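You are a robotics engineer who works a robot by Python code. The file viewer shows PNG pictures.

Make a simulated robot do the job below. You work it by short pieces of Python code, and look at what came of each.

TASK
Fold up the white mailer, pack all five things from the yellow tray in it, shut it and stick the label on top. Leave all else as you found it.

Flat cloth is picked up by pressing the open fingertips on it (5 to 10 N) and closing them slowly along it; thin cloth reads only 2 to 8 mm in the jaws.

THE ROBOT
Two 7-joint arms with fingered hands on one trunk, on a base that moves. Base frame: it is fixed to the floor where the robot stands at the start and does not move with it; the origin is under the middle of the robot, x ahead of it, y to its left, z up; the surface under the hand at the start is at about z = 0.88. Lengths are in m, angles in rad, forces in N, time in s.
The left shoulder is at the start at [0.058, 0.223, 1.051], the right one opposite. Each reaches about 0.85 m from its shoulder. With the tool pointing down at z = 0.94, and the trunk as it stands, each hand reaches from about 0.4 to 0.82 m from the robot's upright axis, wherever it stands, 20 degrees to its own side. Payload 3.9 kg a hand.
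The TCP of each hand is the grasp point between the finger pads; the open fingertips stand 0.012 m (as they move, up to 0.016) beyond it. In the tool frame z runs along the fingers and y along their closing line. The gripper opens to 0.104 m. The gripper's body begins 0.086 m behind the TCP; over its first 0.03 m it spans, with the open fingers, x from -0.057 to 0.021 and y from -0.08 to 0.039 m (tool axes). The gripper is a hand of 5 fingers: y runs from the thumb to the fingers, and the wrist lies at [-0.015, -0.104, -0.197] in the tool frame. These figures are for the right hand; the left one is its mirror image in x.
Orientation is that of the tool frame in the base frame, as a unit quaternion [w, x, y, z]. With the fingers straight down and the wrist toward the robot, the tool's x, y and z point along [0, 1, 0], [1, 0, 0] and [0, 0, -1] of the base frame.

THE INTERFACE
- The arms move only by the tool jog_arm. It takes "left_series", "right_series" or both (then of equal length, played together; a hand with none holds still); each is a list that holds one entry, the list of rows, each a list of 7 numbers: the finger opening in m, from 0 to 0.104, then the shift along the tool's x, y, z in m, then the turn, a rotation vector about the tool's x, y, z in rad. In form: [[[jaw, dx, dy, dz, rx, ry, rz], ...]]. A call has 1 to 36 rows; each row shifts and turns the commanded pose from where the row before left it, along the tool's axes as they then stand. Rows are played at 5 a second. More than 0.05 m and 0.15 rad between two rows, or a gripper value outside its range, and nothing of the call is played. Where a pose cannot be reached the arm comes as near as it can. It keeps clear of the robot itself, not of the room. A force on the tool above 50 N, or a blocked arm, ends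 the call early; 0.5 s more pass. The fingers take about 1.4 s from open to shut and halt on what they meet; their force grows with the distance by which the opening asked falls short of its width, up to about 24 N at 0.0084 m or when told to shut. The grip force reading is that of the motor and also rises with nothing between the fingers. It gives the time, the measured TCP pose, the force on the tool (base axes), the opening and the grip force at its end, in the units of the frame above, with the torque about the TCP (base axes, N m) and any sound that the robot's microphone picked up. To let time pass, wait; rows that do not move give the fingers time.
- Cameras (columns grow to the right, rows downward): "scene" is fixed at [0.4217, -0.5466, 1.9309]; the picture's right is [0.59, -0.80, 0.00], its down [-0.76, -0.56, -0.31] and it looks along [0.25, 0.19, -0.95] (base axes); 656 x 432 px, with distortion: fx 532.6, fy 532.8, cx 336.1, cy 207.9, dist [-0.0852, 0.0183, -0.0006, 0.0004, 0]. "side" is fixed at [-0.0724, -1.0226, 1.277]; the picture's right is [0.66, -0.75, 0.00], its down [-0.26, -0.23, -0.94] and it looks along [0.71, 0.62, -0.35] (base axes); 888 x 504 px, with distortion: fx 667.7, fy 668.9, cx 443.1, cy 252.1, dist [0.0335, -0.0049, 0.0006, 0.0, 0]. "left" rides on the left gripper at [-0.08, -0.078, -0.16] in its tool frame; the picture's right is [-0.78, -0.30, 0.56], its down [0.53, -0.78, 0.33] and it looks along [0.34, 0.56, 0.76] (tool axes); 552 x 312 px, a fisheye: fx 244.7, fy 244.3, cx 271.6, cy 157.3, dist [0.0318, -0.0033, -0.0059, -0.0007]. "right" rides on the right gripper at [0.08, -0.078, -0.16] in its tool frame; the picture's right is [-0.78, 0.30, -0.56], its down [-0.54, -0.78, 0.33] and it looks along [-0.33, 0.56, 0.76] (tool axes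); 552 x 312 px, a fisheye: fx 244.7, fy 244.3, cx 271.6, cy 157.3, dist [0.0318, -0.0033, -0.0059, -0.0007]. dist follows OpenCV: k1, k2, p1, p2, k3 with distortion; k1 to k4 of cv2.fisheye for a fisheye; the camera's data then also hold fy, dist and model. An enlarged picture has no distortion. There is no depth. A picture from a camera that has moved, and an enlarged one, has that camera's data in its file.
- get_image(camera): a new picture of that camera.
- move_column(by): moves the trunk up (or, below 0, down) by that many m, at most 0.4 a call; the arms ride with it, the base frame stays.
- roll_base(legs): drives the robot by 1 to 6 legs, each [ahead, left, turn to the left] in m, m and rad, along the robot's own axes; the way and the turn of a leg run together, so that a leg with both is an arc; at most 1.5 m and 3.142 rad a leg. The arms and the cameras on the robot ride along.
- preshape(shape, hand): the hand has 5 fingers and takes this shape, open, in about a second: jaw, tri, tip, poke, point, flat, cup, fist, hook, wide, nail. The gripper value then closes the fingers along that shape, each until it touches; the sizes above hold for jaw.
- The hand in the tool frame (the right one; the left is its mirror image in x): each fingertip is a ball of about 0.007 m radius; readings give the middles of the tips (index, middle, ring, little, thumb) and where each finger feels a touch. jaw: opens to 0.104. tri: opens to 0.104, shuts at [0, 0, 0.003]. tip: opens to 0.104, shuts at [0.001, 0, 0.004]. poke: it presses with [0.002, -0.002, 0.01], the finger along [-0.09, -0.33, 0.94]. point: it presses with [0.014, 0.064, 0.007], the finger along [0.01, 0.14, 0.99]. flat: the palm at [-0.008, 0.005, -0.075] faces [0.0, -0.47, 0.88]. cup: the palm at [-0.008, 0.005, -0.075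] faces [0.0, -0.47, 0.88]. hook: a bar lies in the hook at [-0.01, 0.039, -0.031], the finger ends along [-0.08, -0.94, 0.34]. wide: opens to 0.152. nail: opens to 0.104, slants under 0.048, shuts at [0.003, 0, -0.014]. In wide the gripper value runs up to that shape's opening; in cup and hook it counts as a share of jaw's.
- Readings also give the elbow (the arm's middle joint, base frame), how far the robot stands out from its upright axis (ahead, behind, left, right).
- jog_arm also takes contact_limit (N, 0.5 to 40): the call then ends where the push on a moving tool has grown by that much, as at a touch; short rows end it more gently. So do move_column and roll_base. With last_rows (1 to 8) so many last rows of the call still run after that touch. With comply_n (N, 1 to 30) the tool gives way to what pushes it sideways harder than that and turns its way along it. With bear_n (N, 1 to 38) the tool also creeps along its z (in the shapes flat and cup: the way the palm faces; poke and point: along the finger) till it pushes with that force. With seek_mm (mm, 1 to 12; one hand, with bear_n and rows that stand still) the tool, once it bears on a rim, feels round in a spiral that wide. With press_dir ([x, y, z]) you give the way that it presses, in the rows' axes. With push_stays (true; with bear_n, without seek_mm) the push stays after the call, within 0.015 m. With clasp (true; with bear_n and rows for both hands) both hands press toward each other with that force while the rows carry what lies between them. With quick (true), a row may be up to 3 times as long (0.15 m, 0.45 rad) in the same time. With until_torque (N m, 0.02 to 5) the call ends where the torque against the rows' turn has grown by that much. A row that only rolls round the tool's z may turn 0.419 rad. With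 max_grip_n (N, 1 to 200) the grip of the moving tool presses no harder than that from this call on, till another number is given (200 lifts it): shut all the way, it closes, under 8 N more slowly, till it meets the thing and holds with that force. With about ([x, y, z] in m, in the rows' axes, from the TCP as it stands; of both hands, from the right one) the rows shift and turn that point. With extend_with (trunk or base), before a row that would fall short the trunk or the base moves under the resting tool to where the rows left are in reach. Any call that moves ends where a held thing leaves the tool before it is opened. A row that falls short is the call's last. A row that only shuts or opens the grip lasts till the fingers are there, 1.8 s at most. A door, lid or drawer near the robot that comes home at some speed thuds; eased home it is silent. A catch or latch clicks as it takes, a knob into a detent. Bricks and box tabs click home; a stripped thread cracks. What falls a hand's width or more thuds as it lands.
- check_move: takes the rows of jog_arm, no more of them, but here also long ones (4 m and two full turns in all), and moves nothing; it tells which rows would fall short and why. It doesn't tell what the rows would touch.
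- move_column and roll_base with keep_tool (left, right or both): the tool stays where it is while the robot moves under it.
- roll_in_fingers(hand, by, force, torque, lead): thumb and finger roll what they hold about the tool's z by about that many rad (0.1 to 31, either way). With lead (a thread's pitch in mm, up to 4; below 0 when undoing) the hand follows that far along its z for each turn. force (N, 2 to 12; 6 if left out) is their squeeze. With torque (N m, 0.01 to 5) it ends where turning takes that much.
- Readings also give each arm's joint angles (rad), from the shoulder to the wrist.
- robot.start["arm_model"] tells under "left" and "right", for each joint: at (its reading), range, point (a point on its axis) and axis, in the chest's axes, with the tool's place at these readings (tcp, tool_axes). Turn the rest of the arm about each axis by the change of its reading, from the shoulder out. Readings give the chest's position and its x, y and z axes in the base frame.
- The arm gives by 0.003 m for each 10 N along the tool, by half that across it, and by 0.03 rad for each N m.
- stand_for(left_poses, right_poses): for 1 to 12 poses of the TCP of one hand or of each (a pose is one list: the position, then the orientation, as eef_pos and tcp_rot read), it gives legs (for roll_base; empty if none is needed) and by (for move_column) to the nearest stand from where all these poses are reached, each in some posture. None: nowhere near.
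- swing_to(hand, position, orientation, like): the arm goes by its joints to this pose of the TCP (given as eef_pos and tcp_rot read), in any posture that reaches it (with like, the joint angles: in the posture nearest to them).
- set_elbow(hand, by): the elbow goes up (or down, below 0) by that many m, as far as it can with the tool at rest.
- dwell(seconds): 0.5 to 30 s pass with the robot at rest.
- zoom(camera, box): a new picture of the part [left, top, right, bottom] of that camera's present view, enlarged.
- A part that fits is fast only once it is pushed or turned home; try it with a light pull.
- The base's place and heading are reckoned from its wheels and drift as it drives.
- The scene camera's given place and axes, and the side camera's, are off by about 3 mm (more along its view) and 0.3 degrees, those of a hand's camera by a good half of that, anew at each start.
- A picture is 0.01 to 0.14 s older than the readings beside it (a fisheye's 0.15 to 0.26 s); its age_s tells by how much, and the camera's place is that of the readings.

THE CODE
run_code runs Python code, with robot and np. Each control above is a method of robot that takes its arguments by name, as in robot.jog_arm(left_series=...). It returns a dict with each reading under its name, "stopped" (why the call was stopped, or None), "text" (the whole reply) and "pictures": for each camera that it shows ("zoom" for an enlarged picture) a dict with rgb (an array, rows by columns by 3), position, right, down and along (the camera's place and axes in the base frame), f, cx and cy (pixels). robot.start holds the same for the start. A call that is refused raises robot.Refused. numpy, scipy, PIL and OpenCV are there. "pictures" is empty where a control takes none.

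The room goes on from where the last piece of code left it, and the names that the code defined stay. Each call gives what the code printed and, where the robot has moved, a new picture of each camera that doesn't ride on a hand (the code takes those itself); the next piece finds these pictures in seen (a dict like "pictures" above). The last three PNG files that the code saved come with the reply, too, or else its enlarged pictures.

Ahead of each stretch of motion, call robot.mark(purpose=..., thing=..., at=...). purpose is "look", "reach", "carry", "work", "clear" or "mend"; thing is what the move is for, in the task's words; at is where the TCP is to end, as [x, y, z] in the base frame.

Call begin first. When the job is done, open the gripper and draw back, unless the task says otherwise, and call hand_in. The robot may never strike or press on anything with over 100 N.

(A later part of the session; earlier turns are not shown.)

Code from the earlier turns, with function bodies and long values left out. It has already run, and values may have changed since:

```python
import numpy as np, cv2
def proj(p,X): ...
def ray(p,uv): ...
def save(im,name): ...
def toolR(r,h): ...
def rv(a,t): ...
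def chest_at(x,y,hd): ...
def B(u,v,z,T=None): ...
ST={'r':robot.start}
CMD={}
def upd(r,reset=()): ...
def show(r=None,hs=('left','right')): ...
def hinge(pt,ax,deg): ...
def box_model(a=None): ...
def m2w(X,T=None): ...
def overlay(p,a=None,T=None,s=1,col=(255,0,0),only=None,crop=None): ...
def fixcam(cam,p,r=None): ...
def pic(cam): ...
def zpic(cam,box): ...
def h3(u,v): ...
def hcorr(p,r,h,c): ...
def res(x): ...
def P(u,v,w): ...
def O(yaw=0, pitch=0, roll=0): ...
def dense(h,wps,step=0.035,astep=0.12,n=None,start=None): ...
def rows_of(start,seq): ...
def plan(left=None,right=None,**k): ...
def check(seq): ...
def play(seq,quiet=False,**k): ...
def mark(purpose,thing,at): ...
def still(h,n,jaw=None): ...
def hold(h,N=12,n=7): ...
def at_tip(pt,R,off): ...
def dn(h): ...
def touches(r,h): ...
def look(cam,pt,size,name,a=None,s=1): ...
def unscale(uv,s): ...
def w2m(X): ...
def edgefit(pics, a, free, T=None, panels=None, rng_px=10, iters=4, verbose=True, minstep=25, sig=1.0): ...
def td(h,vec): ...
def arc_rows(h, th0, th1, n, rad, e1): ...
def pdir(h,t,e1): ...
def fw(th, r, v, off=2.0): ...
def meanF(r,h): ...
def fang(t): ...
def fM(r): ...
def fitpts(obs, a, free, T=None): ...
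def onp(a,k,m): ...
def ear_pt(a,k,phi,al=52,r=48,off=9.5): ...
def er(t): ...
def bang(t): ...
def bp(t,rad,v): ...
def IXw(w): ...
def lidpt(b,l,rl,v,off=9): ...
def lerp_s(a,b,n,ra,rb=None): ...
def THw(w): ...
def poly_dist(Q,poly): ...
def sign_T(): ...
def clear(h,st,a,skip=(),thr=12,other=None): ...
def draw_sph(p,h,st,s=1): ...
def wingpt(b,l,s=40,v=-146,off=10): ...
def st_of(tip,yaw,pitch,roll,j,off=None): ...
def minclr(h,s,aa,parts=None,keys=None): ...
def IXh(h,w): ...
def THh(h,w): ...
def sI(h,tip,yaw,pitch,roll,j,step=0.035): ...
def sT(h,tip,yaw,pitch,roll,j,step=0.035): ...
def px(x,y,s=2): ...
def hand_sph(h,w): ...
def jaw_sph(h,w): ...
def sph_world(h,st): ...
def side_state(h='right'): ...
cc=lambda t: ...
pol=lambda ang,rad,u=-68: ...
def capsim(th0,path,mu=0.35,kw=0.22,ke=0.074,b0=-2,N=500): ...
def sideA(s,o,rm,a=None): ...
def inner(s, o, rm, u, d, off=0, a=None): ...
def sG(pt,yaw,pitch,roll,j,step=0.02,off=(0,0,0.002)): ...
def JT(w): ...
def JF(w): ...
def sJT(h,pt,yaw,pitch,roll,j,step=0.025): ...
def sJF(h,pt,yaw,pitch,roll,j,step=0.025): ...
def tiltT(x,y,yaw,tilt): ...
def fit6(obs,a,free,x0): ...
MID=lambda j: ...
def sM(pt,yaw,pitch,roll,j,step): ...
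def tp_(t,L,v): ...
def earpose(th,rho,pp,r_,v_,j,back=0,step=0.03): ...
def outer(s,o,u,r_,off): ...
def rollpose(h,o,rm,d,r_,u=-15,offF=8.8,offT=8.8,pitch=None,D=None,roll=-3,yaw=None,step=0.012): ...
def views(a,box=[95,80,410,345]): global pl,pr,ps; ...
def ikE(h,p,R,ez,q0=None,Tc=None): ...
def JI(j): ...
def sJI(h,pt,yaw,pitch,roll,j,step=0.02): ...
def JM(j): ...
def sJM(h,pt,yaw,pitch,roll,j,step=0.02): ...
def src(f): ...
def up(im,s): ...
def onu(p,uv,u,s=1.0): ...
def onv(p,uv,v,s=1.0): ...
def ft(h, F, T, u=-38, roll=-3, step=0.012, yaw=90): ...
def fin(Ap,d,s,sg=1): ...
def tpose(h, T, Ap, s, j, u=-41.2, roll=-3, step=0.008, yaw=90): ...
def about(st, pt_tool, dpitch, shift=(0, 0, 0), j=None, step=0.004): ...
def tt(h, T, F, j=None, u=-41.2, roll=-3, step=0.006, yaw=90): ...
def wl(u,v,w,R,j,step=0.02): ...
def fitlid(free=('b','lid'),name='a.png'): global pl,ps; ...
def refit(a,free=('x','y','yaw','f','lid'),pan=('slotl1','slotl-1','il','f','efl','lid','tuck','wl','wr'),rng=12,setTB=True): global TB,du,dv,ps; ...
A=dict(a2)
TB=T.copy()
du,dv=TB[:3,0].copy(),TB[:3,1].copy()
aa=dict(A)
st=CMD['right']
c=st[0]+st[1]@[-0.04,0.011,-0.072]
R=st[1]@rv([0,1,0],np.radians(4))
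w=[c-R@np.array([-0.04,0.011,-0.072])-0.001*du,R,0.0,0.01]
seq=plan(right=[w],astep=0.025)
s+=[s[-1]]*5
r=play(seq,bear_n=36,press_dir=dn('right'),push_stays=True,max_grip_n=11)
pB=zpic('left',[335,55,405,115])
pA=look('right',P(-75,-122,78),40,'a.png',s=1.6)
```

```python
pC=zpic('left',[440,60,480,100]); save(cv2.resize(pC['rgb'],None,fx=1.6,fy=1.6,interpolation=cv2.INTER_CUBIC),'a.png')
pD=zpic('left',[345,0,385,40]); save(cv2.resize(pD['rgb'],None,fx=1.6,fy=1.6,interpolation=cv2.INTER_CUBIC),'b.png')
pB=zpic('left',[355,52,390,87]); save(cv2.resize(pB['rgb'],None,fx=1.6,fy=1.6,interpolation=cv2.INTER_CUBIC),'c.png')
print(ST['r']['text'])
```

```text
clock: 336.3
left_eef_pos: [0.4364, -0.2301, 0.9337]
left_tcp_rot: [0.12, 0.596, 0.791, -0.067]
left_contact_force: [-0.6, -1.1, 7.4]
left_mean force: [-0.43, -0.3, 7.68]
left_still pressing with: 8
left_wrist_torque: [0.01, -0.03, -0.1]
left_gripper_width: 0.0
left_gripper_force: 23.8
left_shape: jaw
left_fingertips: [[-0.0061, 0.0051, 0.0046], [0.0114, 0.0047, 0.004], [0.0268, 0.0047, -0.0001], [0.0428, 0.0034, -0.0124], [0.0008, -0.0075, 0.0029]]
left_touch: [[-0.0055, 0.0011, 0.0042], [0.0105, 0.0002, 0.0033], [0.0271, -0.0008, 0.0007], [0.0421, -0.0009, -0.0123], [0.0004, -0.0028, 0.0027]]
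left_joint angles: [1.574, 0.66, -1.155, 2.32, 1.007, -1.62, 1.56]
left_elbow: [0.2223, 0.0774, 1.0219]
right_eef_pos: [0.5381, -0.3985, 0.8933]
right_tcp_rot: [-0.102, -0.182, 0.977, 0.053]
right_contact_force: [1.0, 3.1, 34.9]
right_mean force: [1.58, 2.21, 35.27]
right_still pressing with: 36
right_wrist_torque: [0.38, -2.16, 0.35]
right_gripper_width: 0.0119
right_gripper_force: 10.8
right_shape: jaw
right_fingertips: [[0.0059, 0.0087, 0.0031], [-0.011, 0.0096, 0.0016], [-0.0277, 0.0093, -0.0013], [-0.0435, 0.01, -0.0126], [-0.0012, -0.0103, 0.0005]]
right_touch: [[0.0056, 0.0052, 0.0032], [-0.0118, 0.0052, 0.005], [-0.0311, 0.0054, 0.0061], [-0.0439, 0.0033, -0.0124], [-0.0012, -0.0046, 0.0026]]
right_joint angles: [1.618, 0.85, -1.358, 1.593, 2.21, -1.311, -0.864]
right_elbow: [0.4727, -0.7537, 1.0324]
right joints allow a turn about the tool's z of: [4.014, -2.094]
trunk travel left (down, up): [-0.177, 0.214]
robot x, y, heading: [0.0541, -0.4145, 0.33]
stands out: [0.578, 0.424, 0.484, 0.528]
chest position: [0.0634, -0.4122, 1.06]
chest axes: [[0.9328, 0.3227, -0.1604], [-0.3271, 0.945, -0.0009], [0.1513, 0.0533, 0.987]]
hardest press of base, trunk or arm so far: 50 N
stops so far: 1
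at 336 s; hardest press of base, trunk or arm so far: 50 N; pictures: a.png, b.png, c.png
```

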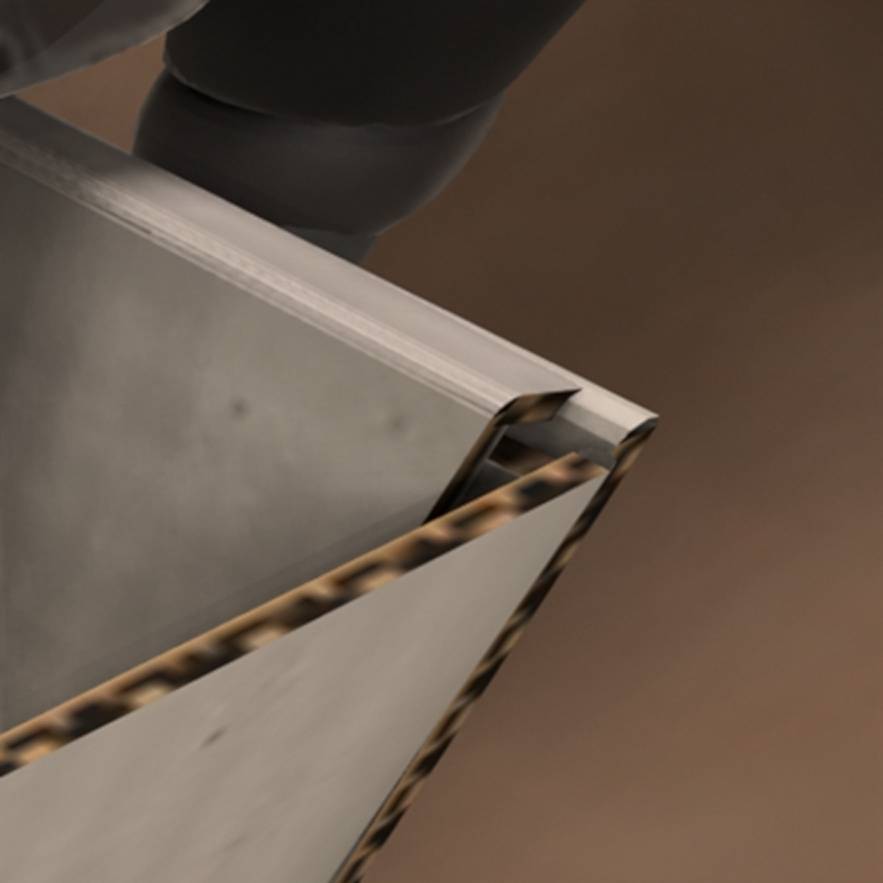

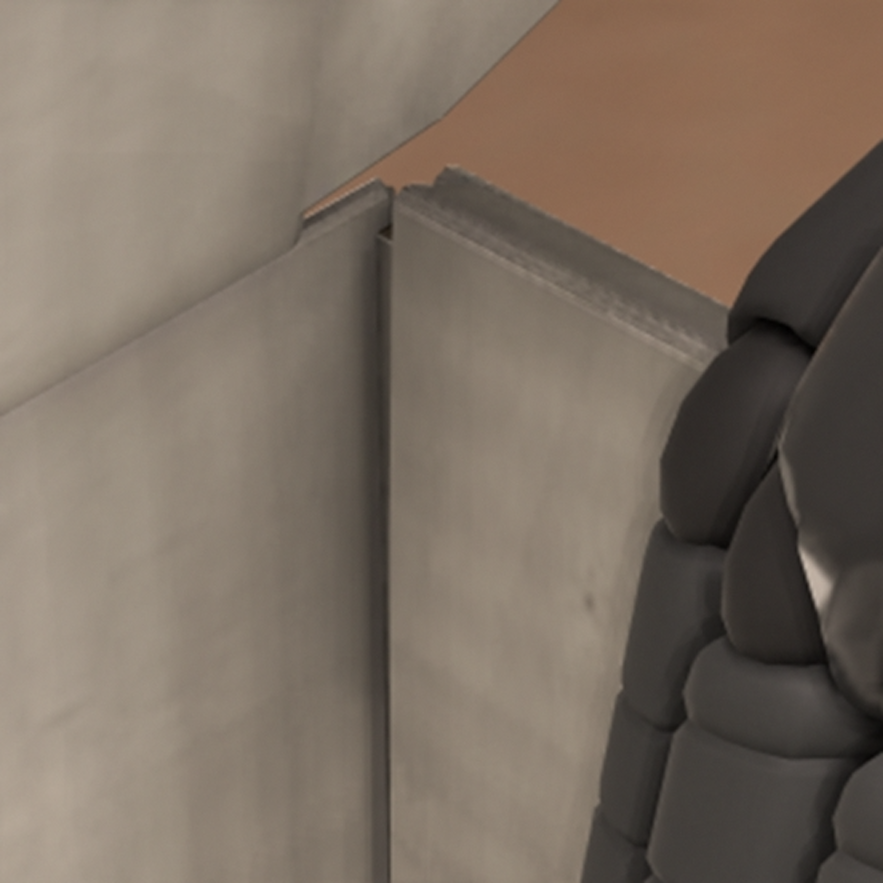

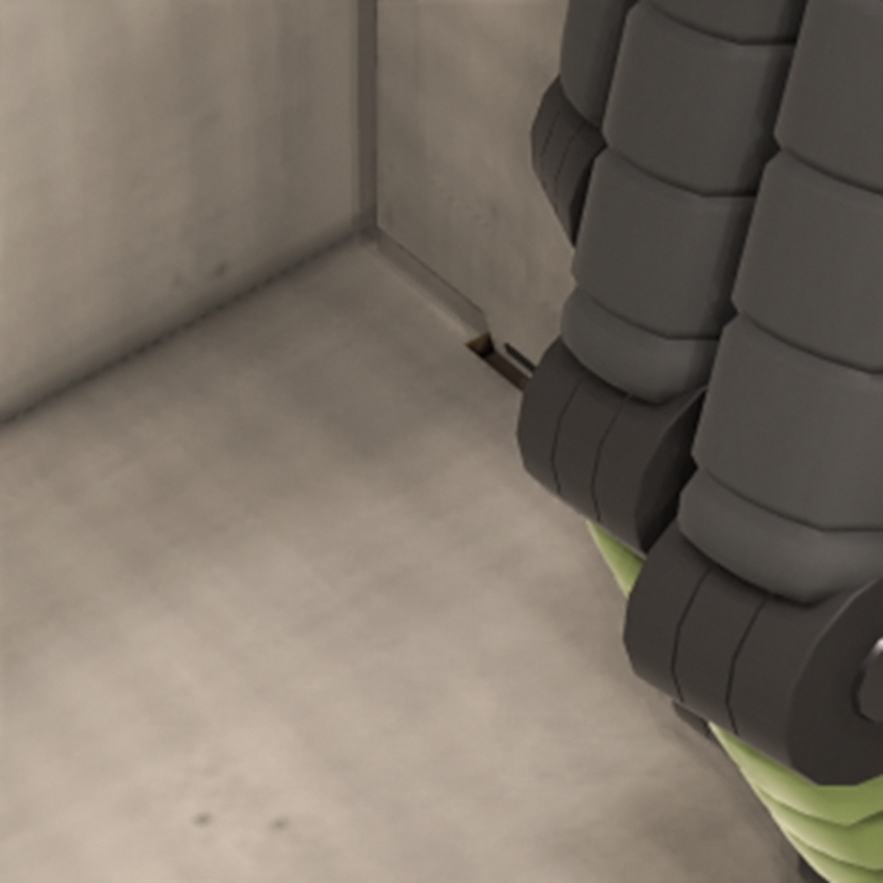

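```python
for n,uv,u in [('apex',(514,398),-79),('inner top',(496,416),-79),('strip out end',(581,389),-79),('strip under',(548,420),-79),('outer top',(657,416),-83),('outer in top',(618,445),-83),('inner face',(423,524),-78)]:
    print(n,np.round(onu(pC,uv,u,1.6),1))
def onw(p,uv,w,s=1.0):
    d=ray(p,np.array(uv,float)/s); d=np.array(d).reshape(-1)[-3:]
    o=w2m(p['position']); e=w2m(np.array(p['position'])+d)-o
    return o+e*(w-o[2])/e[2]
print('slot corner',np.round(onw(pB,(464,345),0,1.6),1),'slot end far',np.round(onw(pB,(488,334),0,1.6),1),'floor corner',np.round(onw(pB,(360,243),0,1.6),1))
for n,uv,u in [('tab root',(482,313),59),('tab tip',(494,348),57),('corner',(377,226),75.8)]:
    print(n,np.round(onu(pB,uv,u,1.6),1),np.round(onv(pB,uv,-118.5,1.6),1))
print(onu(pC,(657,416),-83,1.6)); 
save(np.hstack([overlay(pC,dict(A,**{'or':90,'rr':80,'ir':100}),s=1),overlay(pD,dict(A,**{'or':90,'rr':80,'ir':100}),s=1),overlay(pB,dict(A,**{'or':90,'rr':80,'ir':100}),s=1)]),'a.png')
```

```text
apex [ -79.  -118.9   78.8]
inner top [ -79.  -118.2   77.8]
strip out end [ -79.  -124.9   76. ]
strip under [ -79.  -123.5   74.3]
outer top [ -83.  -126.5   75.2]
outer in top [ -83.  -124.4   74.2]
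inner face [ -78.  -119.1   67.8]
slot corner [  59.  -115.4    0. ] slot end far [  58.8 -117.6    0. ] floor corner [  77.6 -116.8    0. ]
tab root [  59.  -117.     2.5] [  61.2 -118.5    0.4]
tab tip [ 5.70e+01 -1.17e+02 -1.00e-01] [  59.1 -118.5   -2.2]
corner [  75.8 -117.3    2.5] [  77.6 -118.5    0.8]
[ -83.         -126.45707162   75.24284645]
at 336 s; hardest press of base, trunk or arm so far: 50 N; pictures: a.png
```

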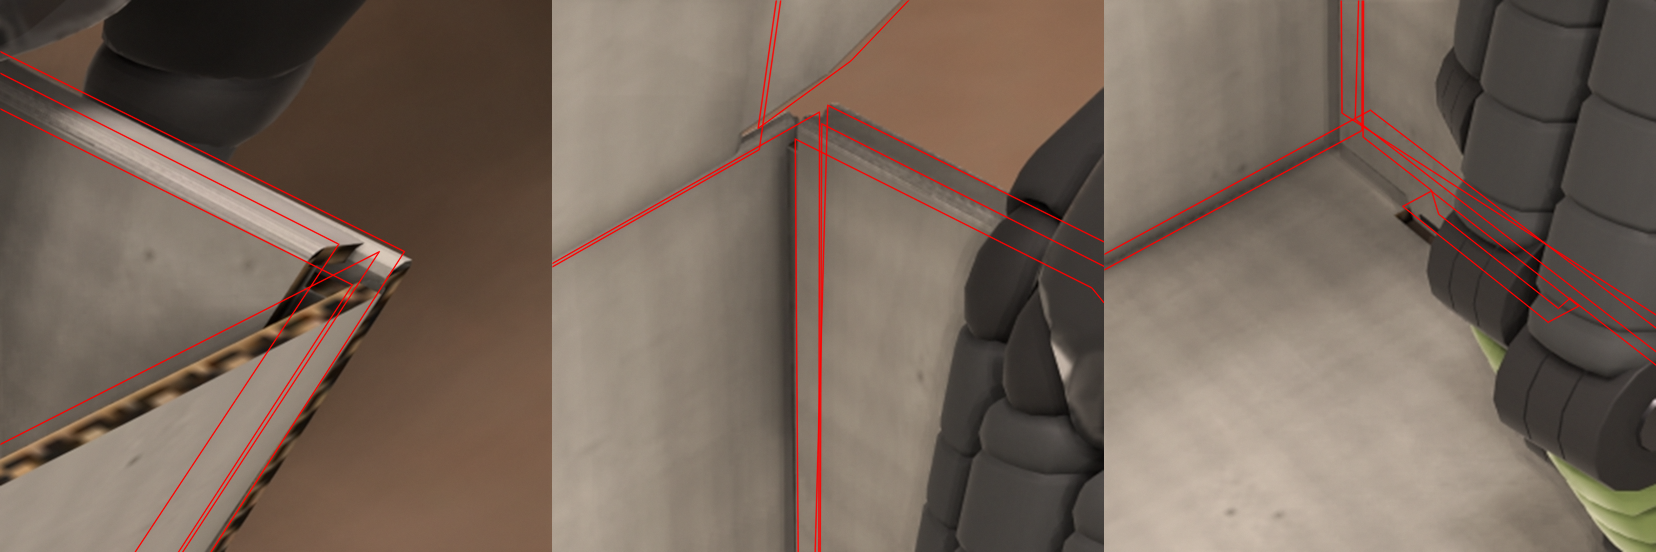

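```python
pS=look('scene',P(43,119.5,0),14,'a.png',s=1.4)
g=pS['rgb'].astype(float).mean(2).astype(np.float32)
vs=np.arange(112,132,0.25)
for u in (35,43,52):
    uv=np.array([proj(pS,P(u,v,0)) for v in vs]).astype(np.float32)
    pr_=cv2.remap(g,uv[None,:,0],uv[None,:,1],cv2.INTER_LINEAR)[0]
    th=(pr_.max()+pr_.min())/2; idx=np.where(pr_<th)[0]; print(u,vs[idx[0]],vs[idx[-1]],np.round(pr_[::2]).astype(int).tolist())
pT=look('scene',P(43,289,0),14,'b.png',s=1.4)
pU=look('scene',P(0,208,0),25,'c.png',s=1.4)
```

```text
35 117.0 121.5 [155, 156, 156, 158, 159, 159, 159, 159, 156, 159, 73, 54, 58, 53, 46, 46, 42, 33, 16, 66, 154, 152, 149, 147, 144, 142, 140, 138, 136, 138, 140, 142, 146, 148, 149, 152, 156, 157, 160, 162]
43 117.0 121.5 [147, 150, 151, 152, 152, 151, 150, 151, 149, 147, 70, 52, 54, 49, 42, 44, 40, 32, 16, 67, 145, 141, 140, 137, 136, 134, 131, 130, 132, 131, 129, 130, 133, 137, 140, 143, 146, 148, 149, 150]
52 117.0 121.5 [137, 138, 139, 142, 143, 140, 139, 140, 136, 137, 59, 42, 46, 40, 33, 35, 32, 24, 15, 67, 135, 133, 129, 128, 126, 123, 120, 116, 113, 117, 119, 121, 124, 125, 127, 131, 133, 135, 136, 137]
at 336 s; hardest press of base, trunk or arm so far: 50 N; pictures: a.png, b.png, c.png
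```

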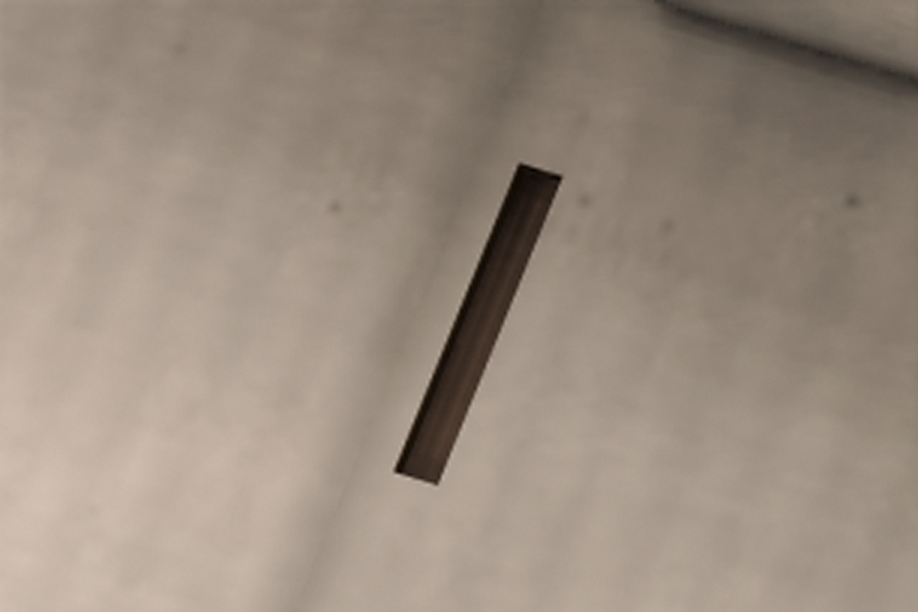

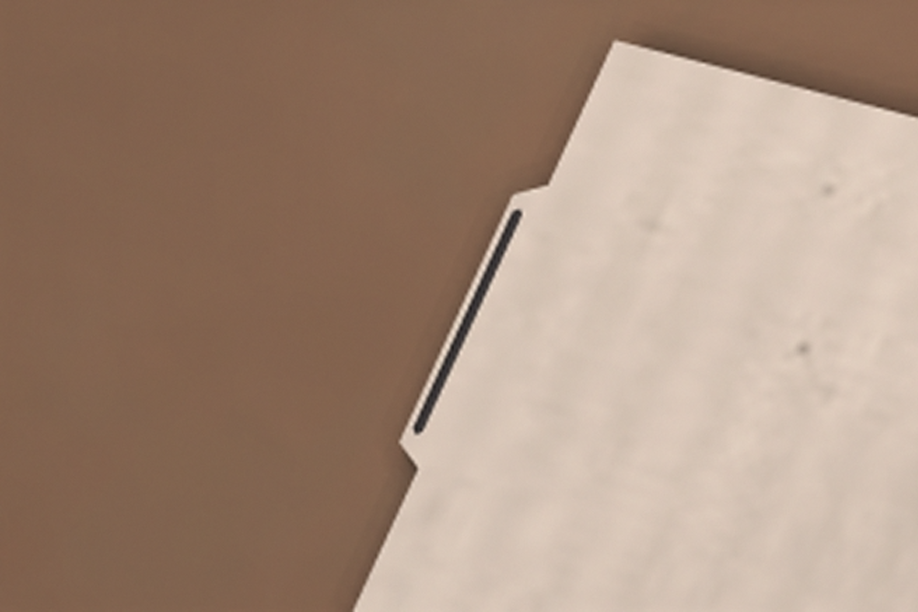

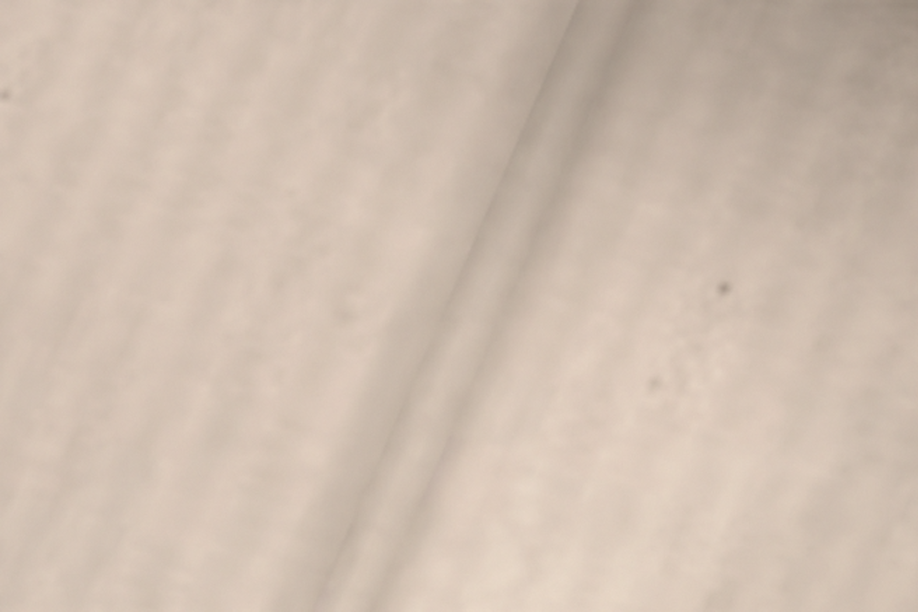

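```python
A.update({'or':90,'rr':65,'ir':115,'b':85.5,'lid':18,'f':88.5})
upd(ST['r'],['left']); CMD['left'][2]=0.0
p0=w2m(CMD['left'][0]); R0=CMD['left'][1]
for roll,pit in ((-45,5),(-55,5),(-55,12),(-45,12)):
    R=O(0,pit,roll); zt=TB[:3,:3].T@R[:,2]; G=np.array([85.5,133,52.]); E=G-zt*80; E[0]=84
    W=[[CMD['left'][0],R0,0.035,0.02],wl(p0[0],p0[1]+8,88,R0,0.04,0.02),wl(-60,125,120,O(0,pit,-25),0.04,0.04),wl(20,E[1]+10,E[2]+14,O(0,pit,roll+8),0.04,0.04),wl(*E,R,0.04,0.025),wl(*G,R,0.03,0.018)]
    seq=plan(left=W); c=check(seq)
    print(roll,pit,np.round(E),[(i,{k:x for k,x in minclr('left',s,A).items() if x<10}) for i,s in enumerate(seq['left']) if any(x<10 for x in minclr('left',s,A).values())])
    print('shut',[c for c in clear('left',[W[-1][0],R,0.0],A,thr=14)]); q,e,el=ikE('left',W[-1][0],R,1.0); print(np.round(q,2),round(e,4),np.round(el,3))
```

```text
15 rows; every row is in reach
left fingertips at the last pose, as now bent (base frame): [[0.586, -0.121, 0.929], [0.582, -0.11, 0.917], [0.578, -0.096, 0.909], [0.57, -0.078, 0.906], [0.573, -0.121, 0.925]]
-45 5 [ 84. 190. 108.] [(0, {'f': 7}), (8, {'wl': 9}), (14, {'wl': 7})]
shut [('palm', 'wl', 7), ('thumb', 'b', 1), ('thumb', 'ebl', -2), ('fing', 'b', -1), ('fing', 'ebl', -2), ('fing', 'wl', 11)]
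[ 1.46  0.89 -1.2   1.77  1.28 -0.73  1.13] 0.0 [0.148 0.113 1.   ]
16 rows; every row is in reach
left fingertips at the last pose, as now bent (base frame): [[0.586, -0.121, 0.93], [0.583, -0.111, 0.916], [0.58, -0.099, 0.906], [0.572, -0.082, 0.899], [0.573, -0.121, 0.925]]
-55 5 [ 84. 199.  98.] [(0, {'f': 7}), (13, {'ebl': 8}), (14, {'ebl': 9})]
shut [('thumb', 'b', 1), ('thumb', 'ebl', -2), ('fing', 'b', -1), ('fing', 'ebl', -2), ('fing', 'wl', 13)]
[ 1.45  0.94 -1.27  1.75  1.45 -0.51  1.06] 0.0 [0.134 0.118 1.   ]
16 rows; every row is in reach
left fingertips at the last pose, as now bent (base frame): [[0.585, -0.121, 0.931], [0.584, -0.111, 0.917], [0.582, -0.098, 0.907], [0.575, -0.081, 0.9], [0.573, -0.121, 0.924]]
-55 12 [ 84. 199.  97.] [(0, {'f': 7}), (13, {'ebl': 8}), (14, {'ebl': 8})]
shut [('thumb', 'b', 1), ('thumb', 'ebl', -2), ('fing', 'b', -2), ('fing', 'ebl', -3), ('fing', 'wl', 11)]
[ 1.44  0.97 -1.32  1.79  1.32 -0.38  1.1 ] 0.0 [0.126 0.121 1.   ]
16 rows; every row is in reach
left fingertips at the last pose, as now bent (base frame): [[0.585, -0.122, 0.93], [0.584, -0.109, 0.918], [0.581, -0.095, 0.91], [0.573, -0.077, 0.907], [0.573, -0.121, 0.924]]
-45 12 [ 84. 190. 107.] [(0, {'f': 7}), (9, {'wl': 9}), (13, {'ebl': 9}), (14, {'ebl': 9}), (15, {'wl': 7})]
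shut [('palm', 'wl', 7), ('thumb', 'b', 1), ('thumb', 'ebl', -2), ('fing', 'b', -2), ('fing', 'ebl', -4), ('fing', 'wl', 9)]
[ 1.45  0.93 -1.25  1.83  1.13 -0.61  1.2 ] 0.0 [0.137 0.117 1.   ]
at 336 s; hardest press of base, trunk or arm so far: 50 N; pictures: scene, side
```

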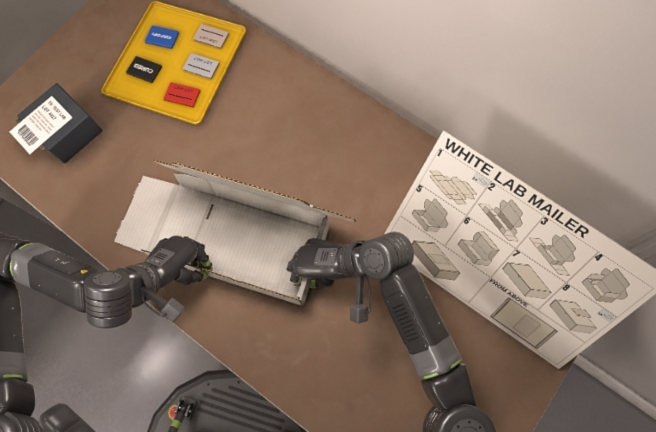

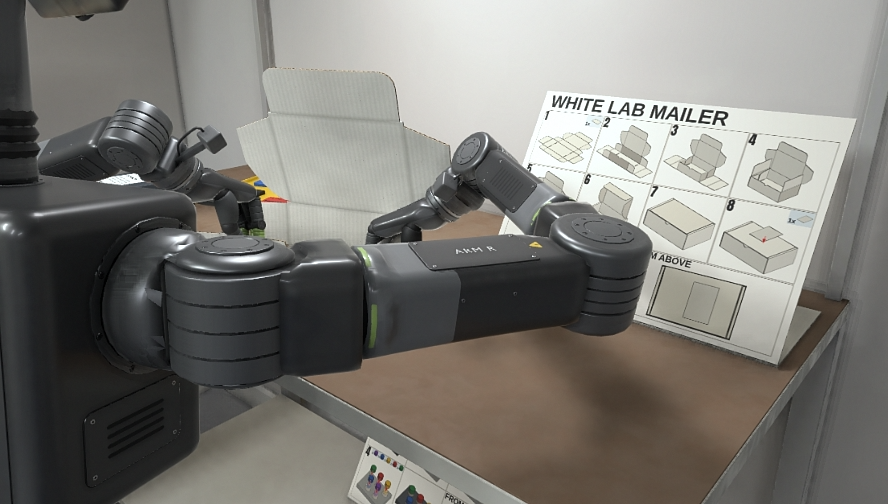

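```python
roll,pit=-53,5
R=O(0,pit,roll); zt=TB[:3,:3].T@R[:,2]; G=np.array([85.5,133,52.]); E=G-zt*80; E[0]=85
mark('clear','front wall of the mailer',P(p0[0],p0[1]+8,88))
CMD['left'][0]=CMD['left'][0]+np.array([0,0,-0.003])
o=[CMD['left'][0]+np.array([0,0,0.003]),R0,0.04]
W=[wl(p0[0],p0[1]+8,88,R0,0.04,0.02),wl(-60,128,120,O(0,pit,-25),0.04,0.04),wl(20,E[1]+14,E[2]+14,O(0,pit,roll+8),0.04,0.04),wl(*E,R,0.04,0.025),wl(*G,R,0.028,0.018)]
r=play({'left':[o]*3},quiet=True); print(r['stopped'],r['left_gripper_width'])
seq=plan(left=W); e=seq['left'][-1]
mark('reach','back wall of the mailer',e[0])
seq['left']+=[[e[0],e[1],0.0]]*4
r=play(seq); print(touches(r,'left'),TB[:3,:3].T@r['right_mean force'],TB[:3,:3].T@r['left_mean force'])
pl=pic('left'); save(overlay(pl,A,s=2),'b.png')
p3=look('scene',P(55,-115,40),30,'c.png',s=1.4); pA=look('right',P(-75,-122,78),40,'a.png',s=1.6)
```

```text
None 0.0387
t 343.8 stopped None
  | left joints allow a turn about the tool's z of: [2.269, -2.793]
  | hardest press of base, trunk or arm so far: 50 N
  | stops so far: 1
left uvz [ 87.3 132.8 930.2] F [ 1.5 -0.4  0.2] w 0.0 gf 23.9 jaw q [ 1.19  0.85 -0.89  1.76  1.31 -0.74  1.02] cmd-meas [-1.8  0.2  3.8] 0.5
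    idx [ 90.7 125.  933.6] mid [ 89.5 138.8 917.7] thumb [ 77.3 131.  929. ] {'left_touch': [[-0.0079, -0.0008, 0.0043], [0.0124, -0.0035, 0.0016], [0.0264, -0.0057, -0.0015], None, [-0.0002, -0.0055, 0.0024]]}
{'idx': [86.3, 124.6, 51.8], 'mid': [84.7, 139.0, 37.1], 'ring': [83.2, 149.9, 27.7], 'th': [82.0, 130.7, 46.5]} [ 1.5147069   1.10551482 35.49      ] [-0.59591351 -0.95780326 -0.09      ]
at 344 s; hardest press of base, trunk or arm so far: 50 N; pictures: scene, side, b.png, c.png, a.png
```

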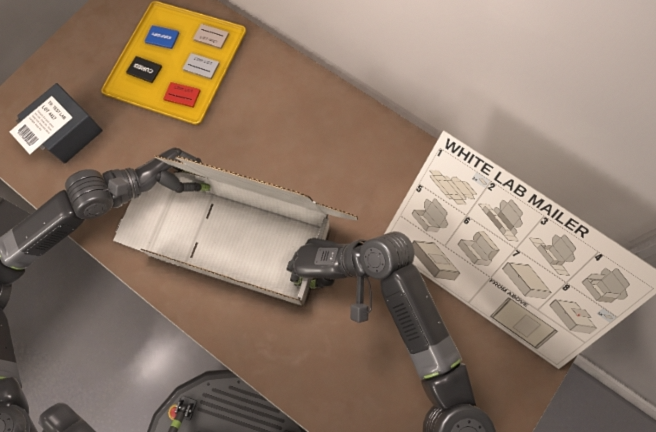

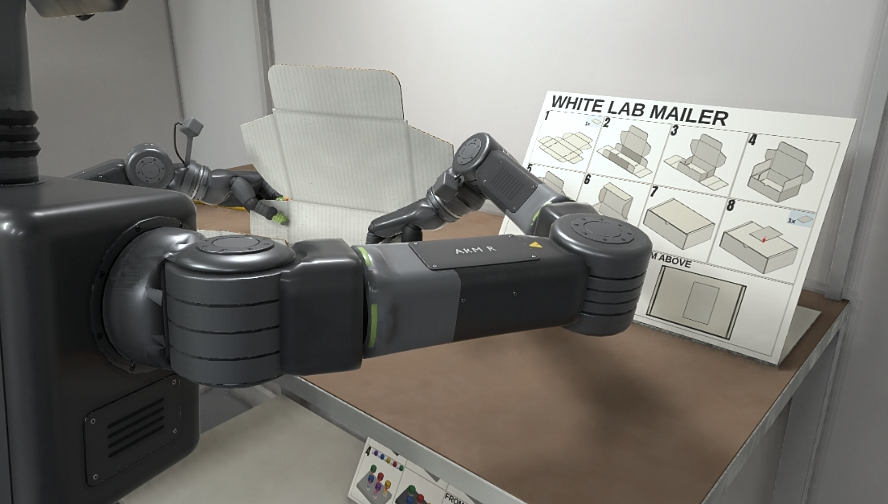

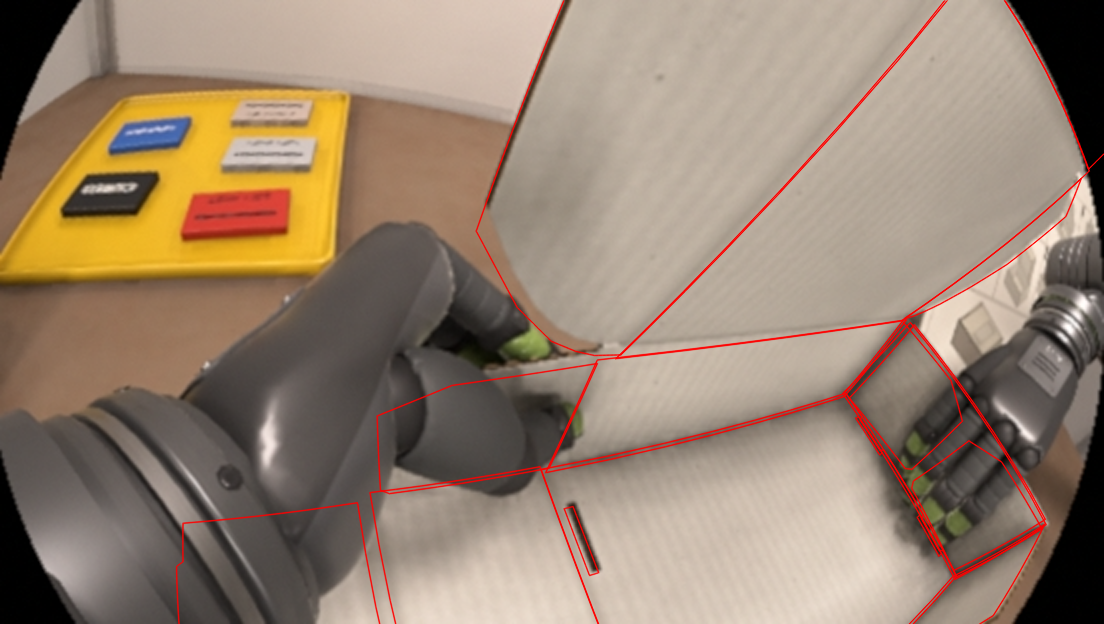

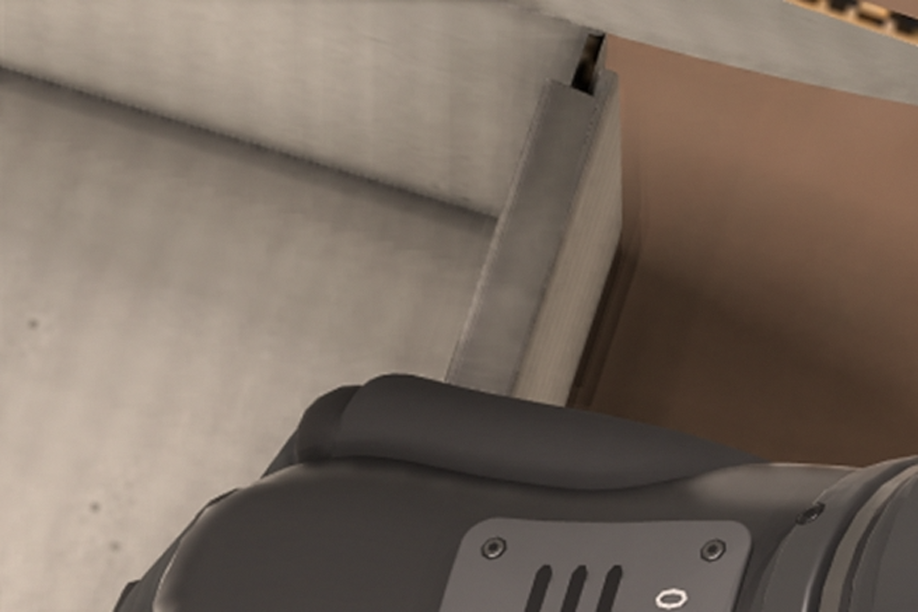

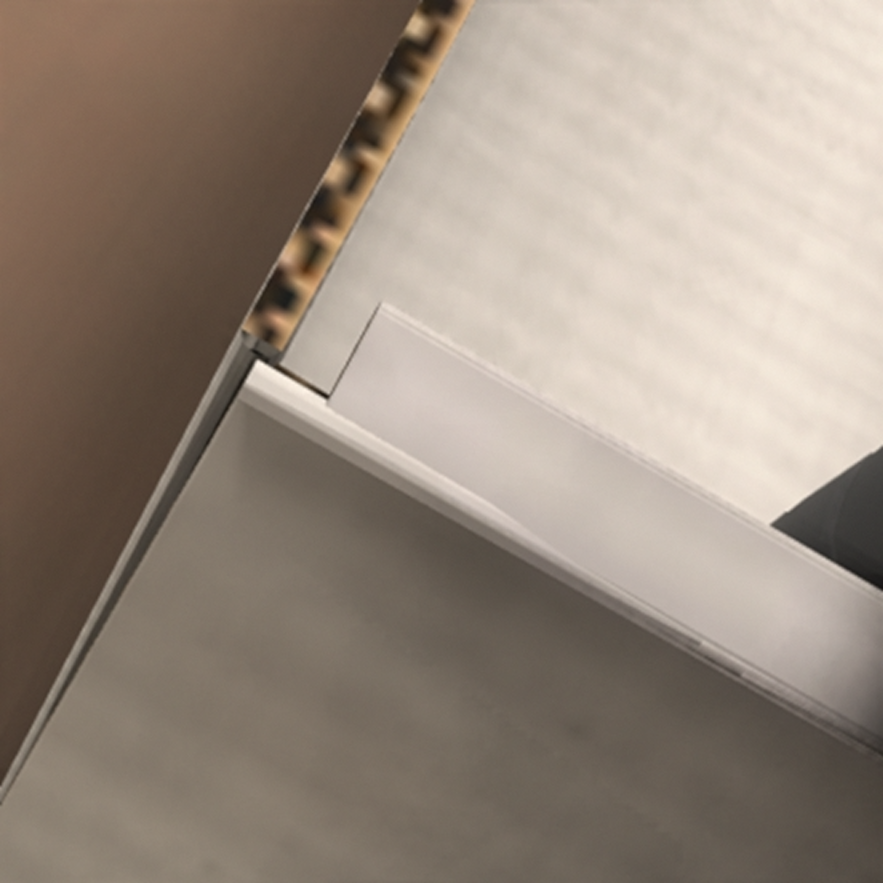

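```python
upd(ST['r'],['left']); CMD['left'][2]=0.0
w=[CMD['left'][0]-0.0045*du,CMD['left'][1],0.0,0.0011]
seq=plan(left=[w]); seq['left']+=[seq['left'][-1]]*3
mark('work','back wall of the mailer',w[0])
r=play(seq,bear_n=10,press_dir=dn('left'),push_stays=True); print(touches(r,'left'),touches(r,'right'),TB[:3,:3].T@r['right_mean force'],TB[:3,:3].T@r['left_mean force'])
p3=look('scene',P(55,-115,40),30,'c.png',s=1.4); pB=look('left',P(45,-118,5),22,'b.png',s=1.6); pA=look('left',P(-75,-122,78),22,'a.png',s=1.6)
```

```text
t 345.6 stopped None
  | left joints allow a turn about the tool's z of: [2.443, -2.793]
  | hardest press of base, trunk or arm so far: 50 N
  | stops so far: 1
left uvz [ 84.1 134.2 925.3] F [4.9 1.1 9.6] w 0.0 gf 24.6 jaw q [ 1.16  0.86 -0.89  1.77  1.3  -0.72  1.03] cmd-meas [0. 0. 0.] 0.0
    idx [ 87.5 126.7 928.8] mid [ 87.5 136.3 916. ] thumb [ 75.2 131.5 924.7] {'left_touch': [[-0.0076, 0.0002, 0.0039], [0.0078, -0.0024, 0.0032], [0.0266, -0.0058, -0.0017], None, [-0.0008, -0.0037, 0.0027]]}
{'idx': [84.0, 126.6, 47.0], 'mid': [82.5, 136.3, 35.0], 'ring': [80.1, 151.5, 22.6], 'th': [80.6, 131.6, 42.0]} {'idx': [-49.4, -115.8, 11.2], 'mid': [-31.6, -113.6, 3.2], 'ring': [-14.3, -111.6, 1.0], 'th': [-42.3, -125.4, 8.2]} [ 1.68073877  1.52424315 35.64      ] [5.13295305 0.85894878 9.91      ]
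at 346 s; hardest press of base, trunk or arm so far: 50 N; pictures: scene, side, c.png, b.png, a.png
```

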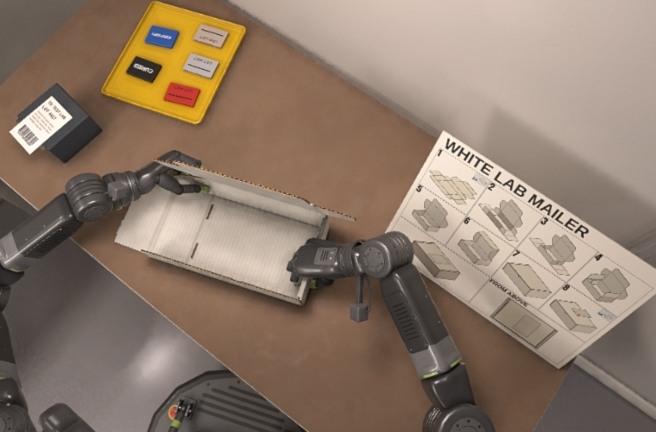

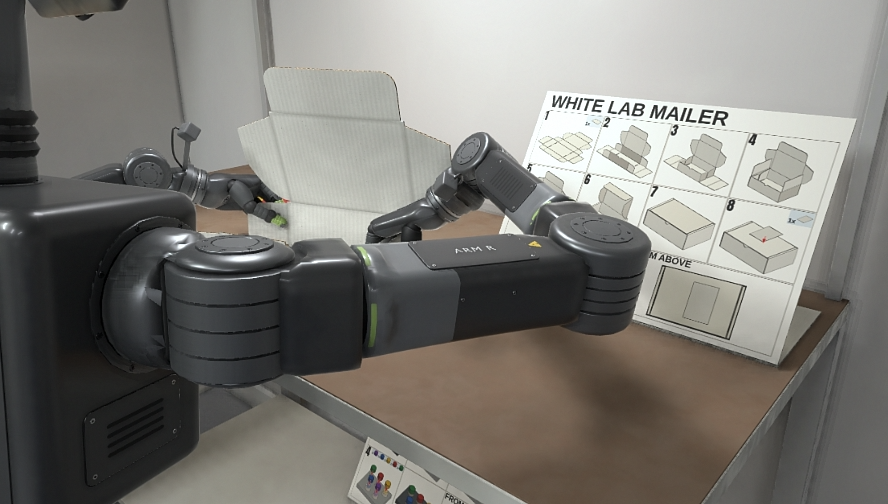

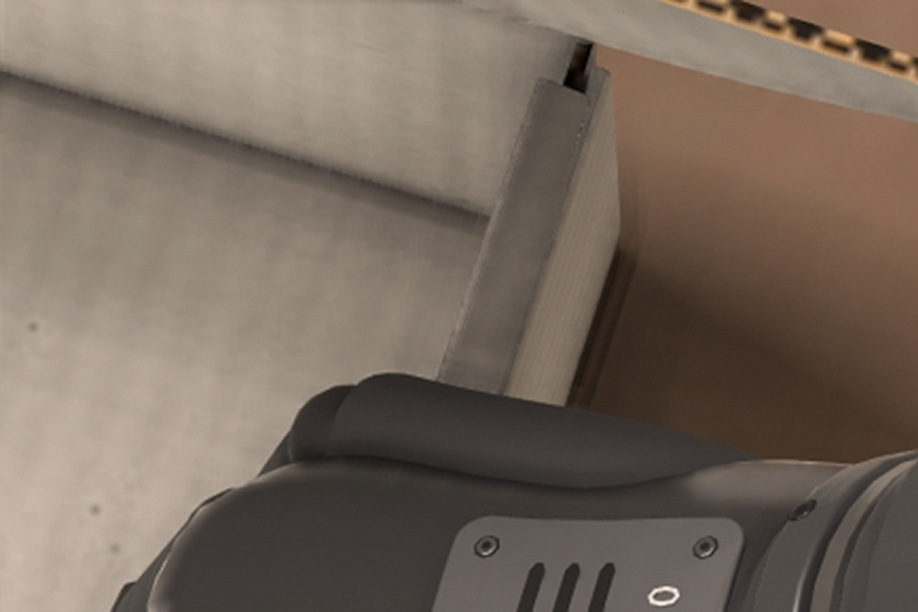

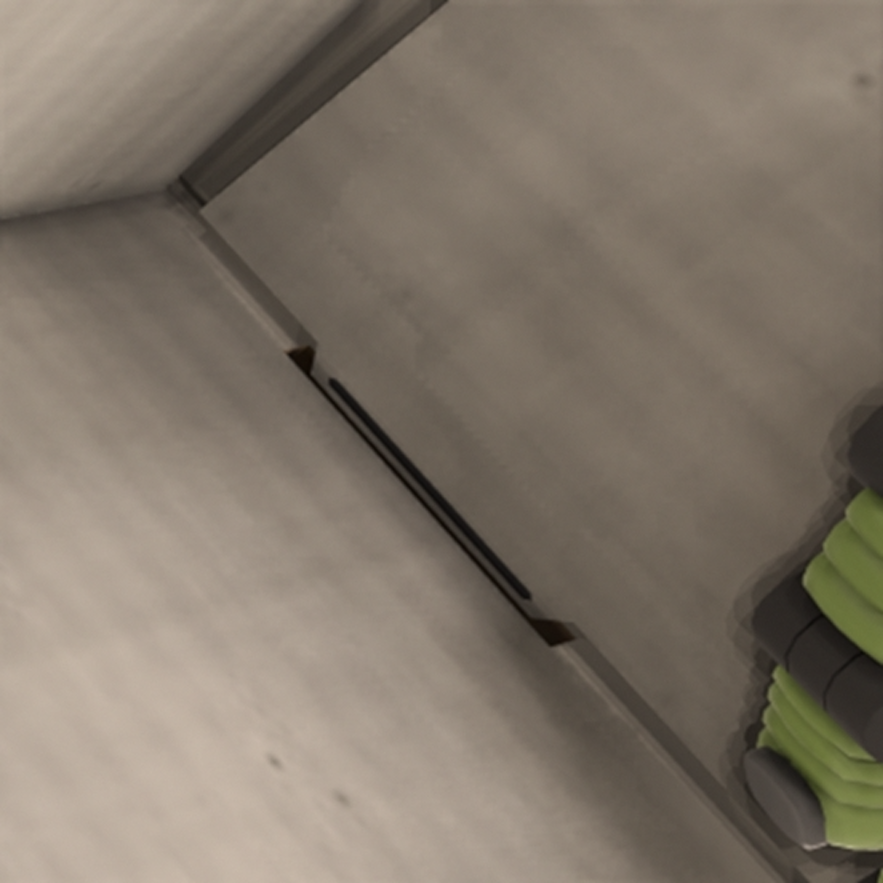

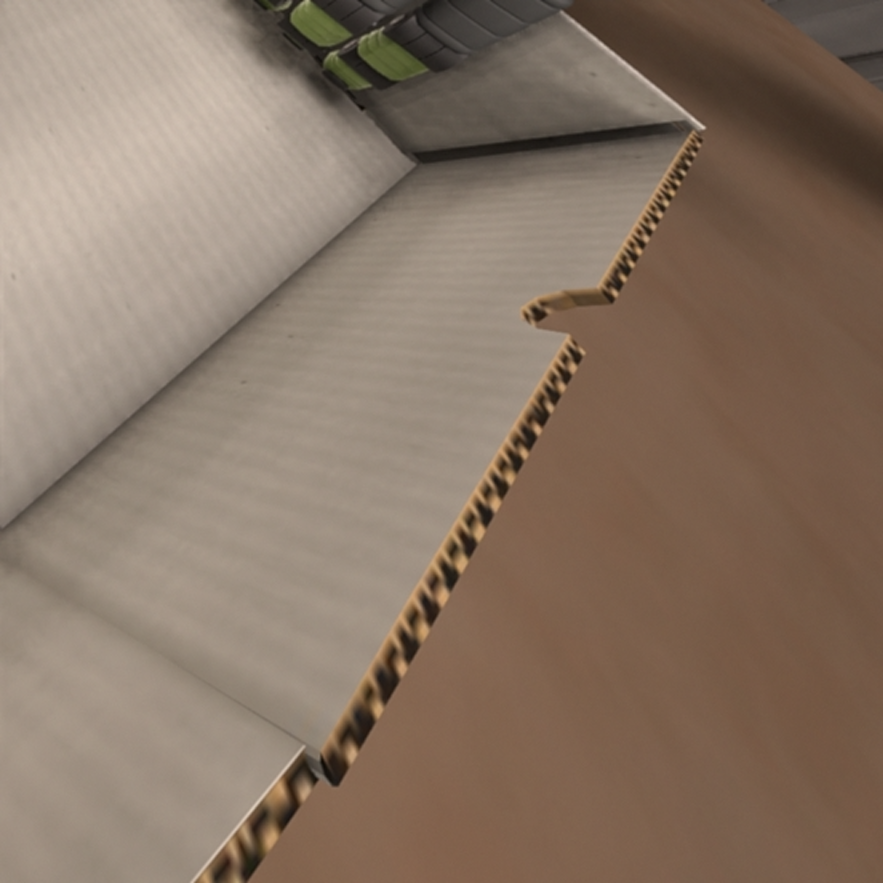

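```python
r=upd(ST['r'],['right']); CMD['right'][2]=0.0
st=CMD['right']; print(np.round(TB[:3,:3].T@st[1],2))
pc=np.array([-0.045,0.011,-0.072]); c=st[0]+st[1]@pc; R=st[1]@rv([0,1,0],np.radians(7))
w=[c-R@pc,R,0.0,0.01]; print(minclr('right',[w[0],w[1],0.009],A))
seq=plan(right=[w],astep=0.025); s=seq['right']; c_=check(seq); assert 'every row' in c_['text']; s+=[s[-1]]*4
mark('work','rim of the right side wall',s[-1][0])
r=play(seq,bear_n=37,press_dir=dn('right'),push_stays=True); print(touches(r,'right'),TB[:3,:3].T@r['right_mean force'],TB[:3,:3].T@r['left_mean force'],TB[:3,:3].T@r['right_wrist_torque'],r['right_elbow'])
print(np.round(TB[:3,:3].T@toolR(r,'right'),2))
p3=look('scene',P(55,-115,40),30,'c.png',s=1.4); pB=look('left',P(45,-118,5),22,'b.png',s=1.6); pA=look('right',P(-75,-122,78),40,'a.png',s=1.6)
```

```text
[[-0.98 -0.02 -0.19]
 [-0.05  0.99  0.13]
 [ 0.19  0.14 -0.97]]
{'efr': 0, 'ebr': 9, 'wr': 20, 'or': -3, 'ir': -2, 'f': 16, 'b': 56, 'lid': 45, 'base': 5}
5 rows; every row is in reach
right fingertips at the last pose, as now bent (base frame): [[0.52, -0.398, 0.882], [0.535, -0.392, 0.877], [0.55, -0.388, 0.873], [0.569, -0.381, 0.877], [0.533, -0.415, 0.879]]
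t 347.6 stopped None
  | right joints allow a turn about the tool's z of: [4.189, -1.222]
  | heard: click, click
  | hardest press of base, trunk or arm so far: 50 N
  | stops so far: 1
right uvz [ -49.  -120.9  896.7] F [ 2.4  4.2 37.2] w 0.0109 gf 11.2 jaw q [ 1.61  0.82 -1.36  1.53  2.26 -1.39 -0.84] cmd-meas [0. 0. 0.] 0.0
    idx [ -54.8 -111.9  896.1] mid [ -39.1 -110.6  892.5] thumb [ -45.8 -131.3  893.9] {'right_touch': [[0.0059, 0.0039, 0.0026], [-0.0093, 0.003, 0.0007], [-0.0309, 0.0063, 0.0056], None, [-0.0039, -0.0056, 0.0016]]}
{'idx': [-55.5, -117.0, 14.4], 'mid': [-40.3, -117.2, 11.9], 'ring': [-21.1, -112.0, 1.7], 'th': [-45.6, -126.0, 11.3]} [ 2.50753972  4.15870708 37.        ] [ 4.48396514 -0.03816587 10.26      ] [-0.36552365 -2.95277708  0.45      ] [0.4764, -0.7465, 1.0275]
[[-0.96 -0.02 -0.28]
 [-0.06  0.99  0.12]
 [ 0.28  0.14 -0.95]]
at 348 s; hardest press of base, trunk or arm so far: 50 N; pictures: scene, side, c.png, b.png, a.png
```

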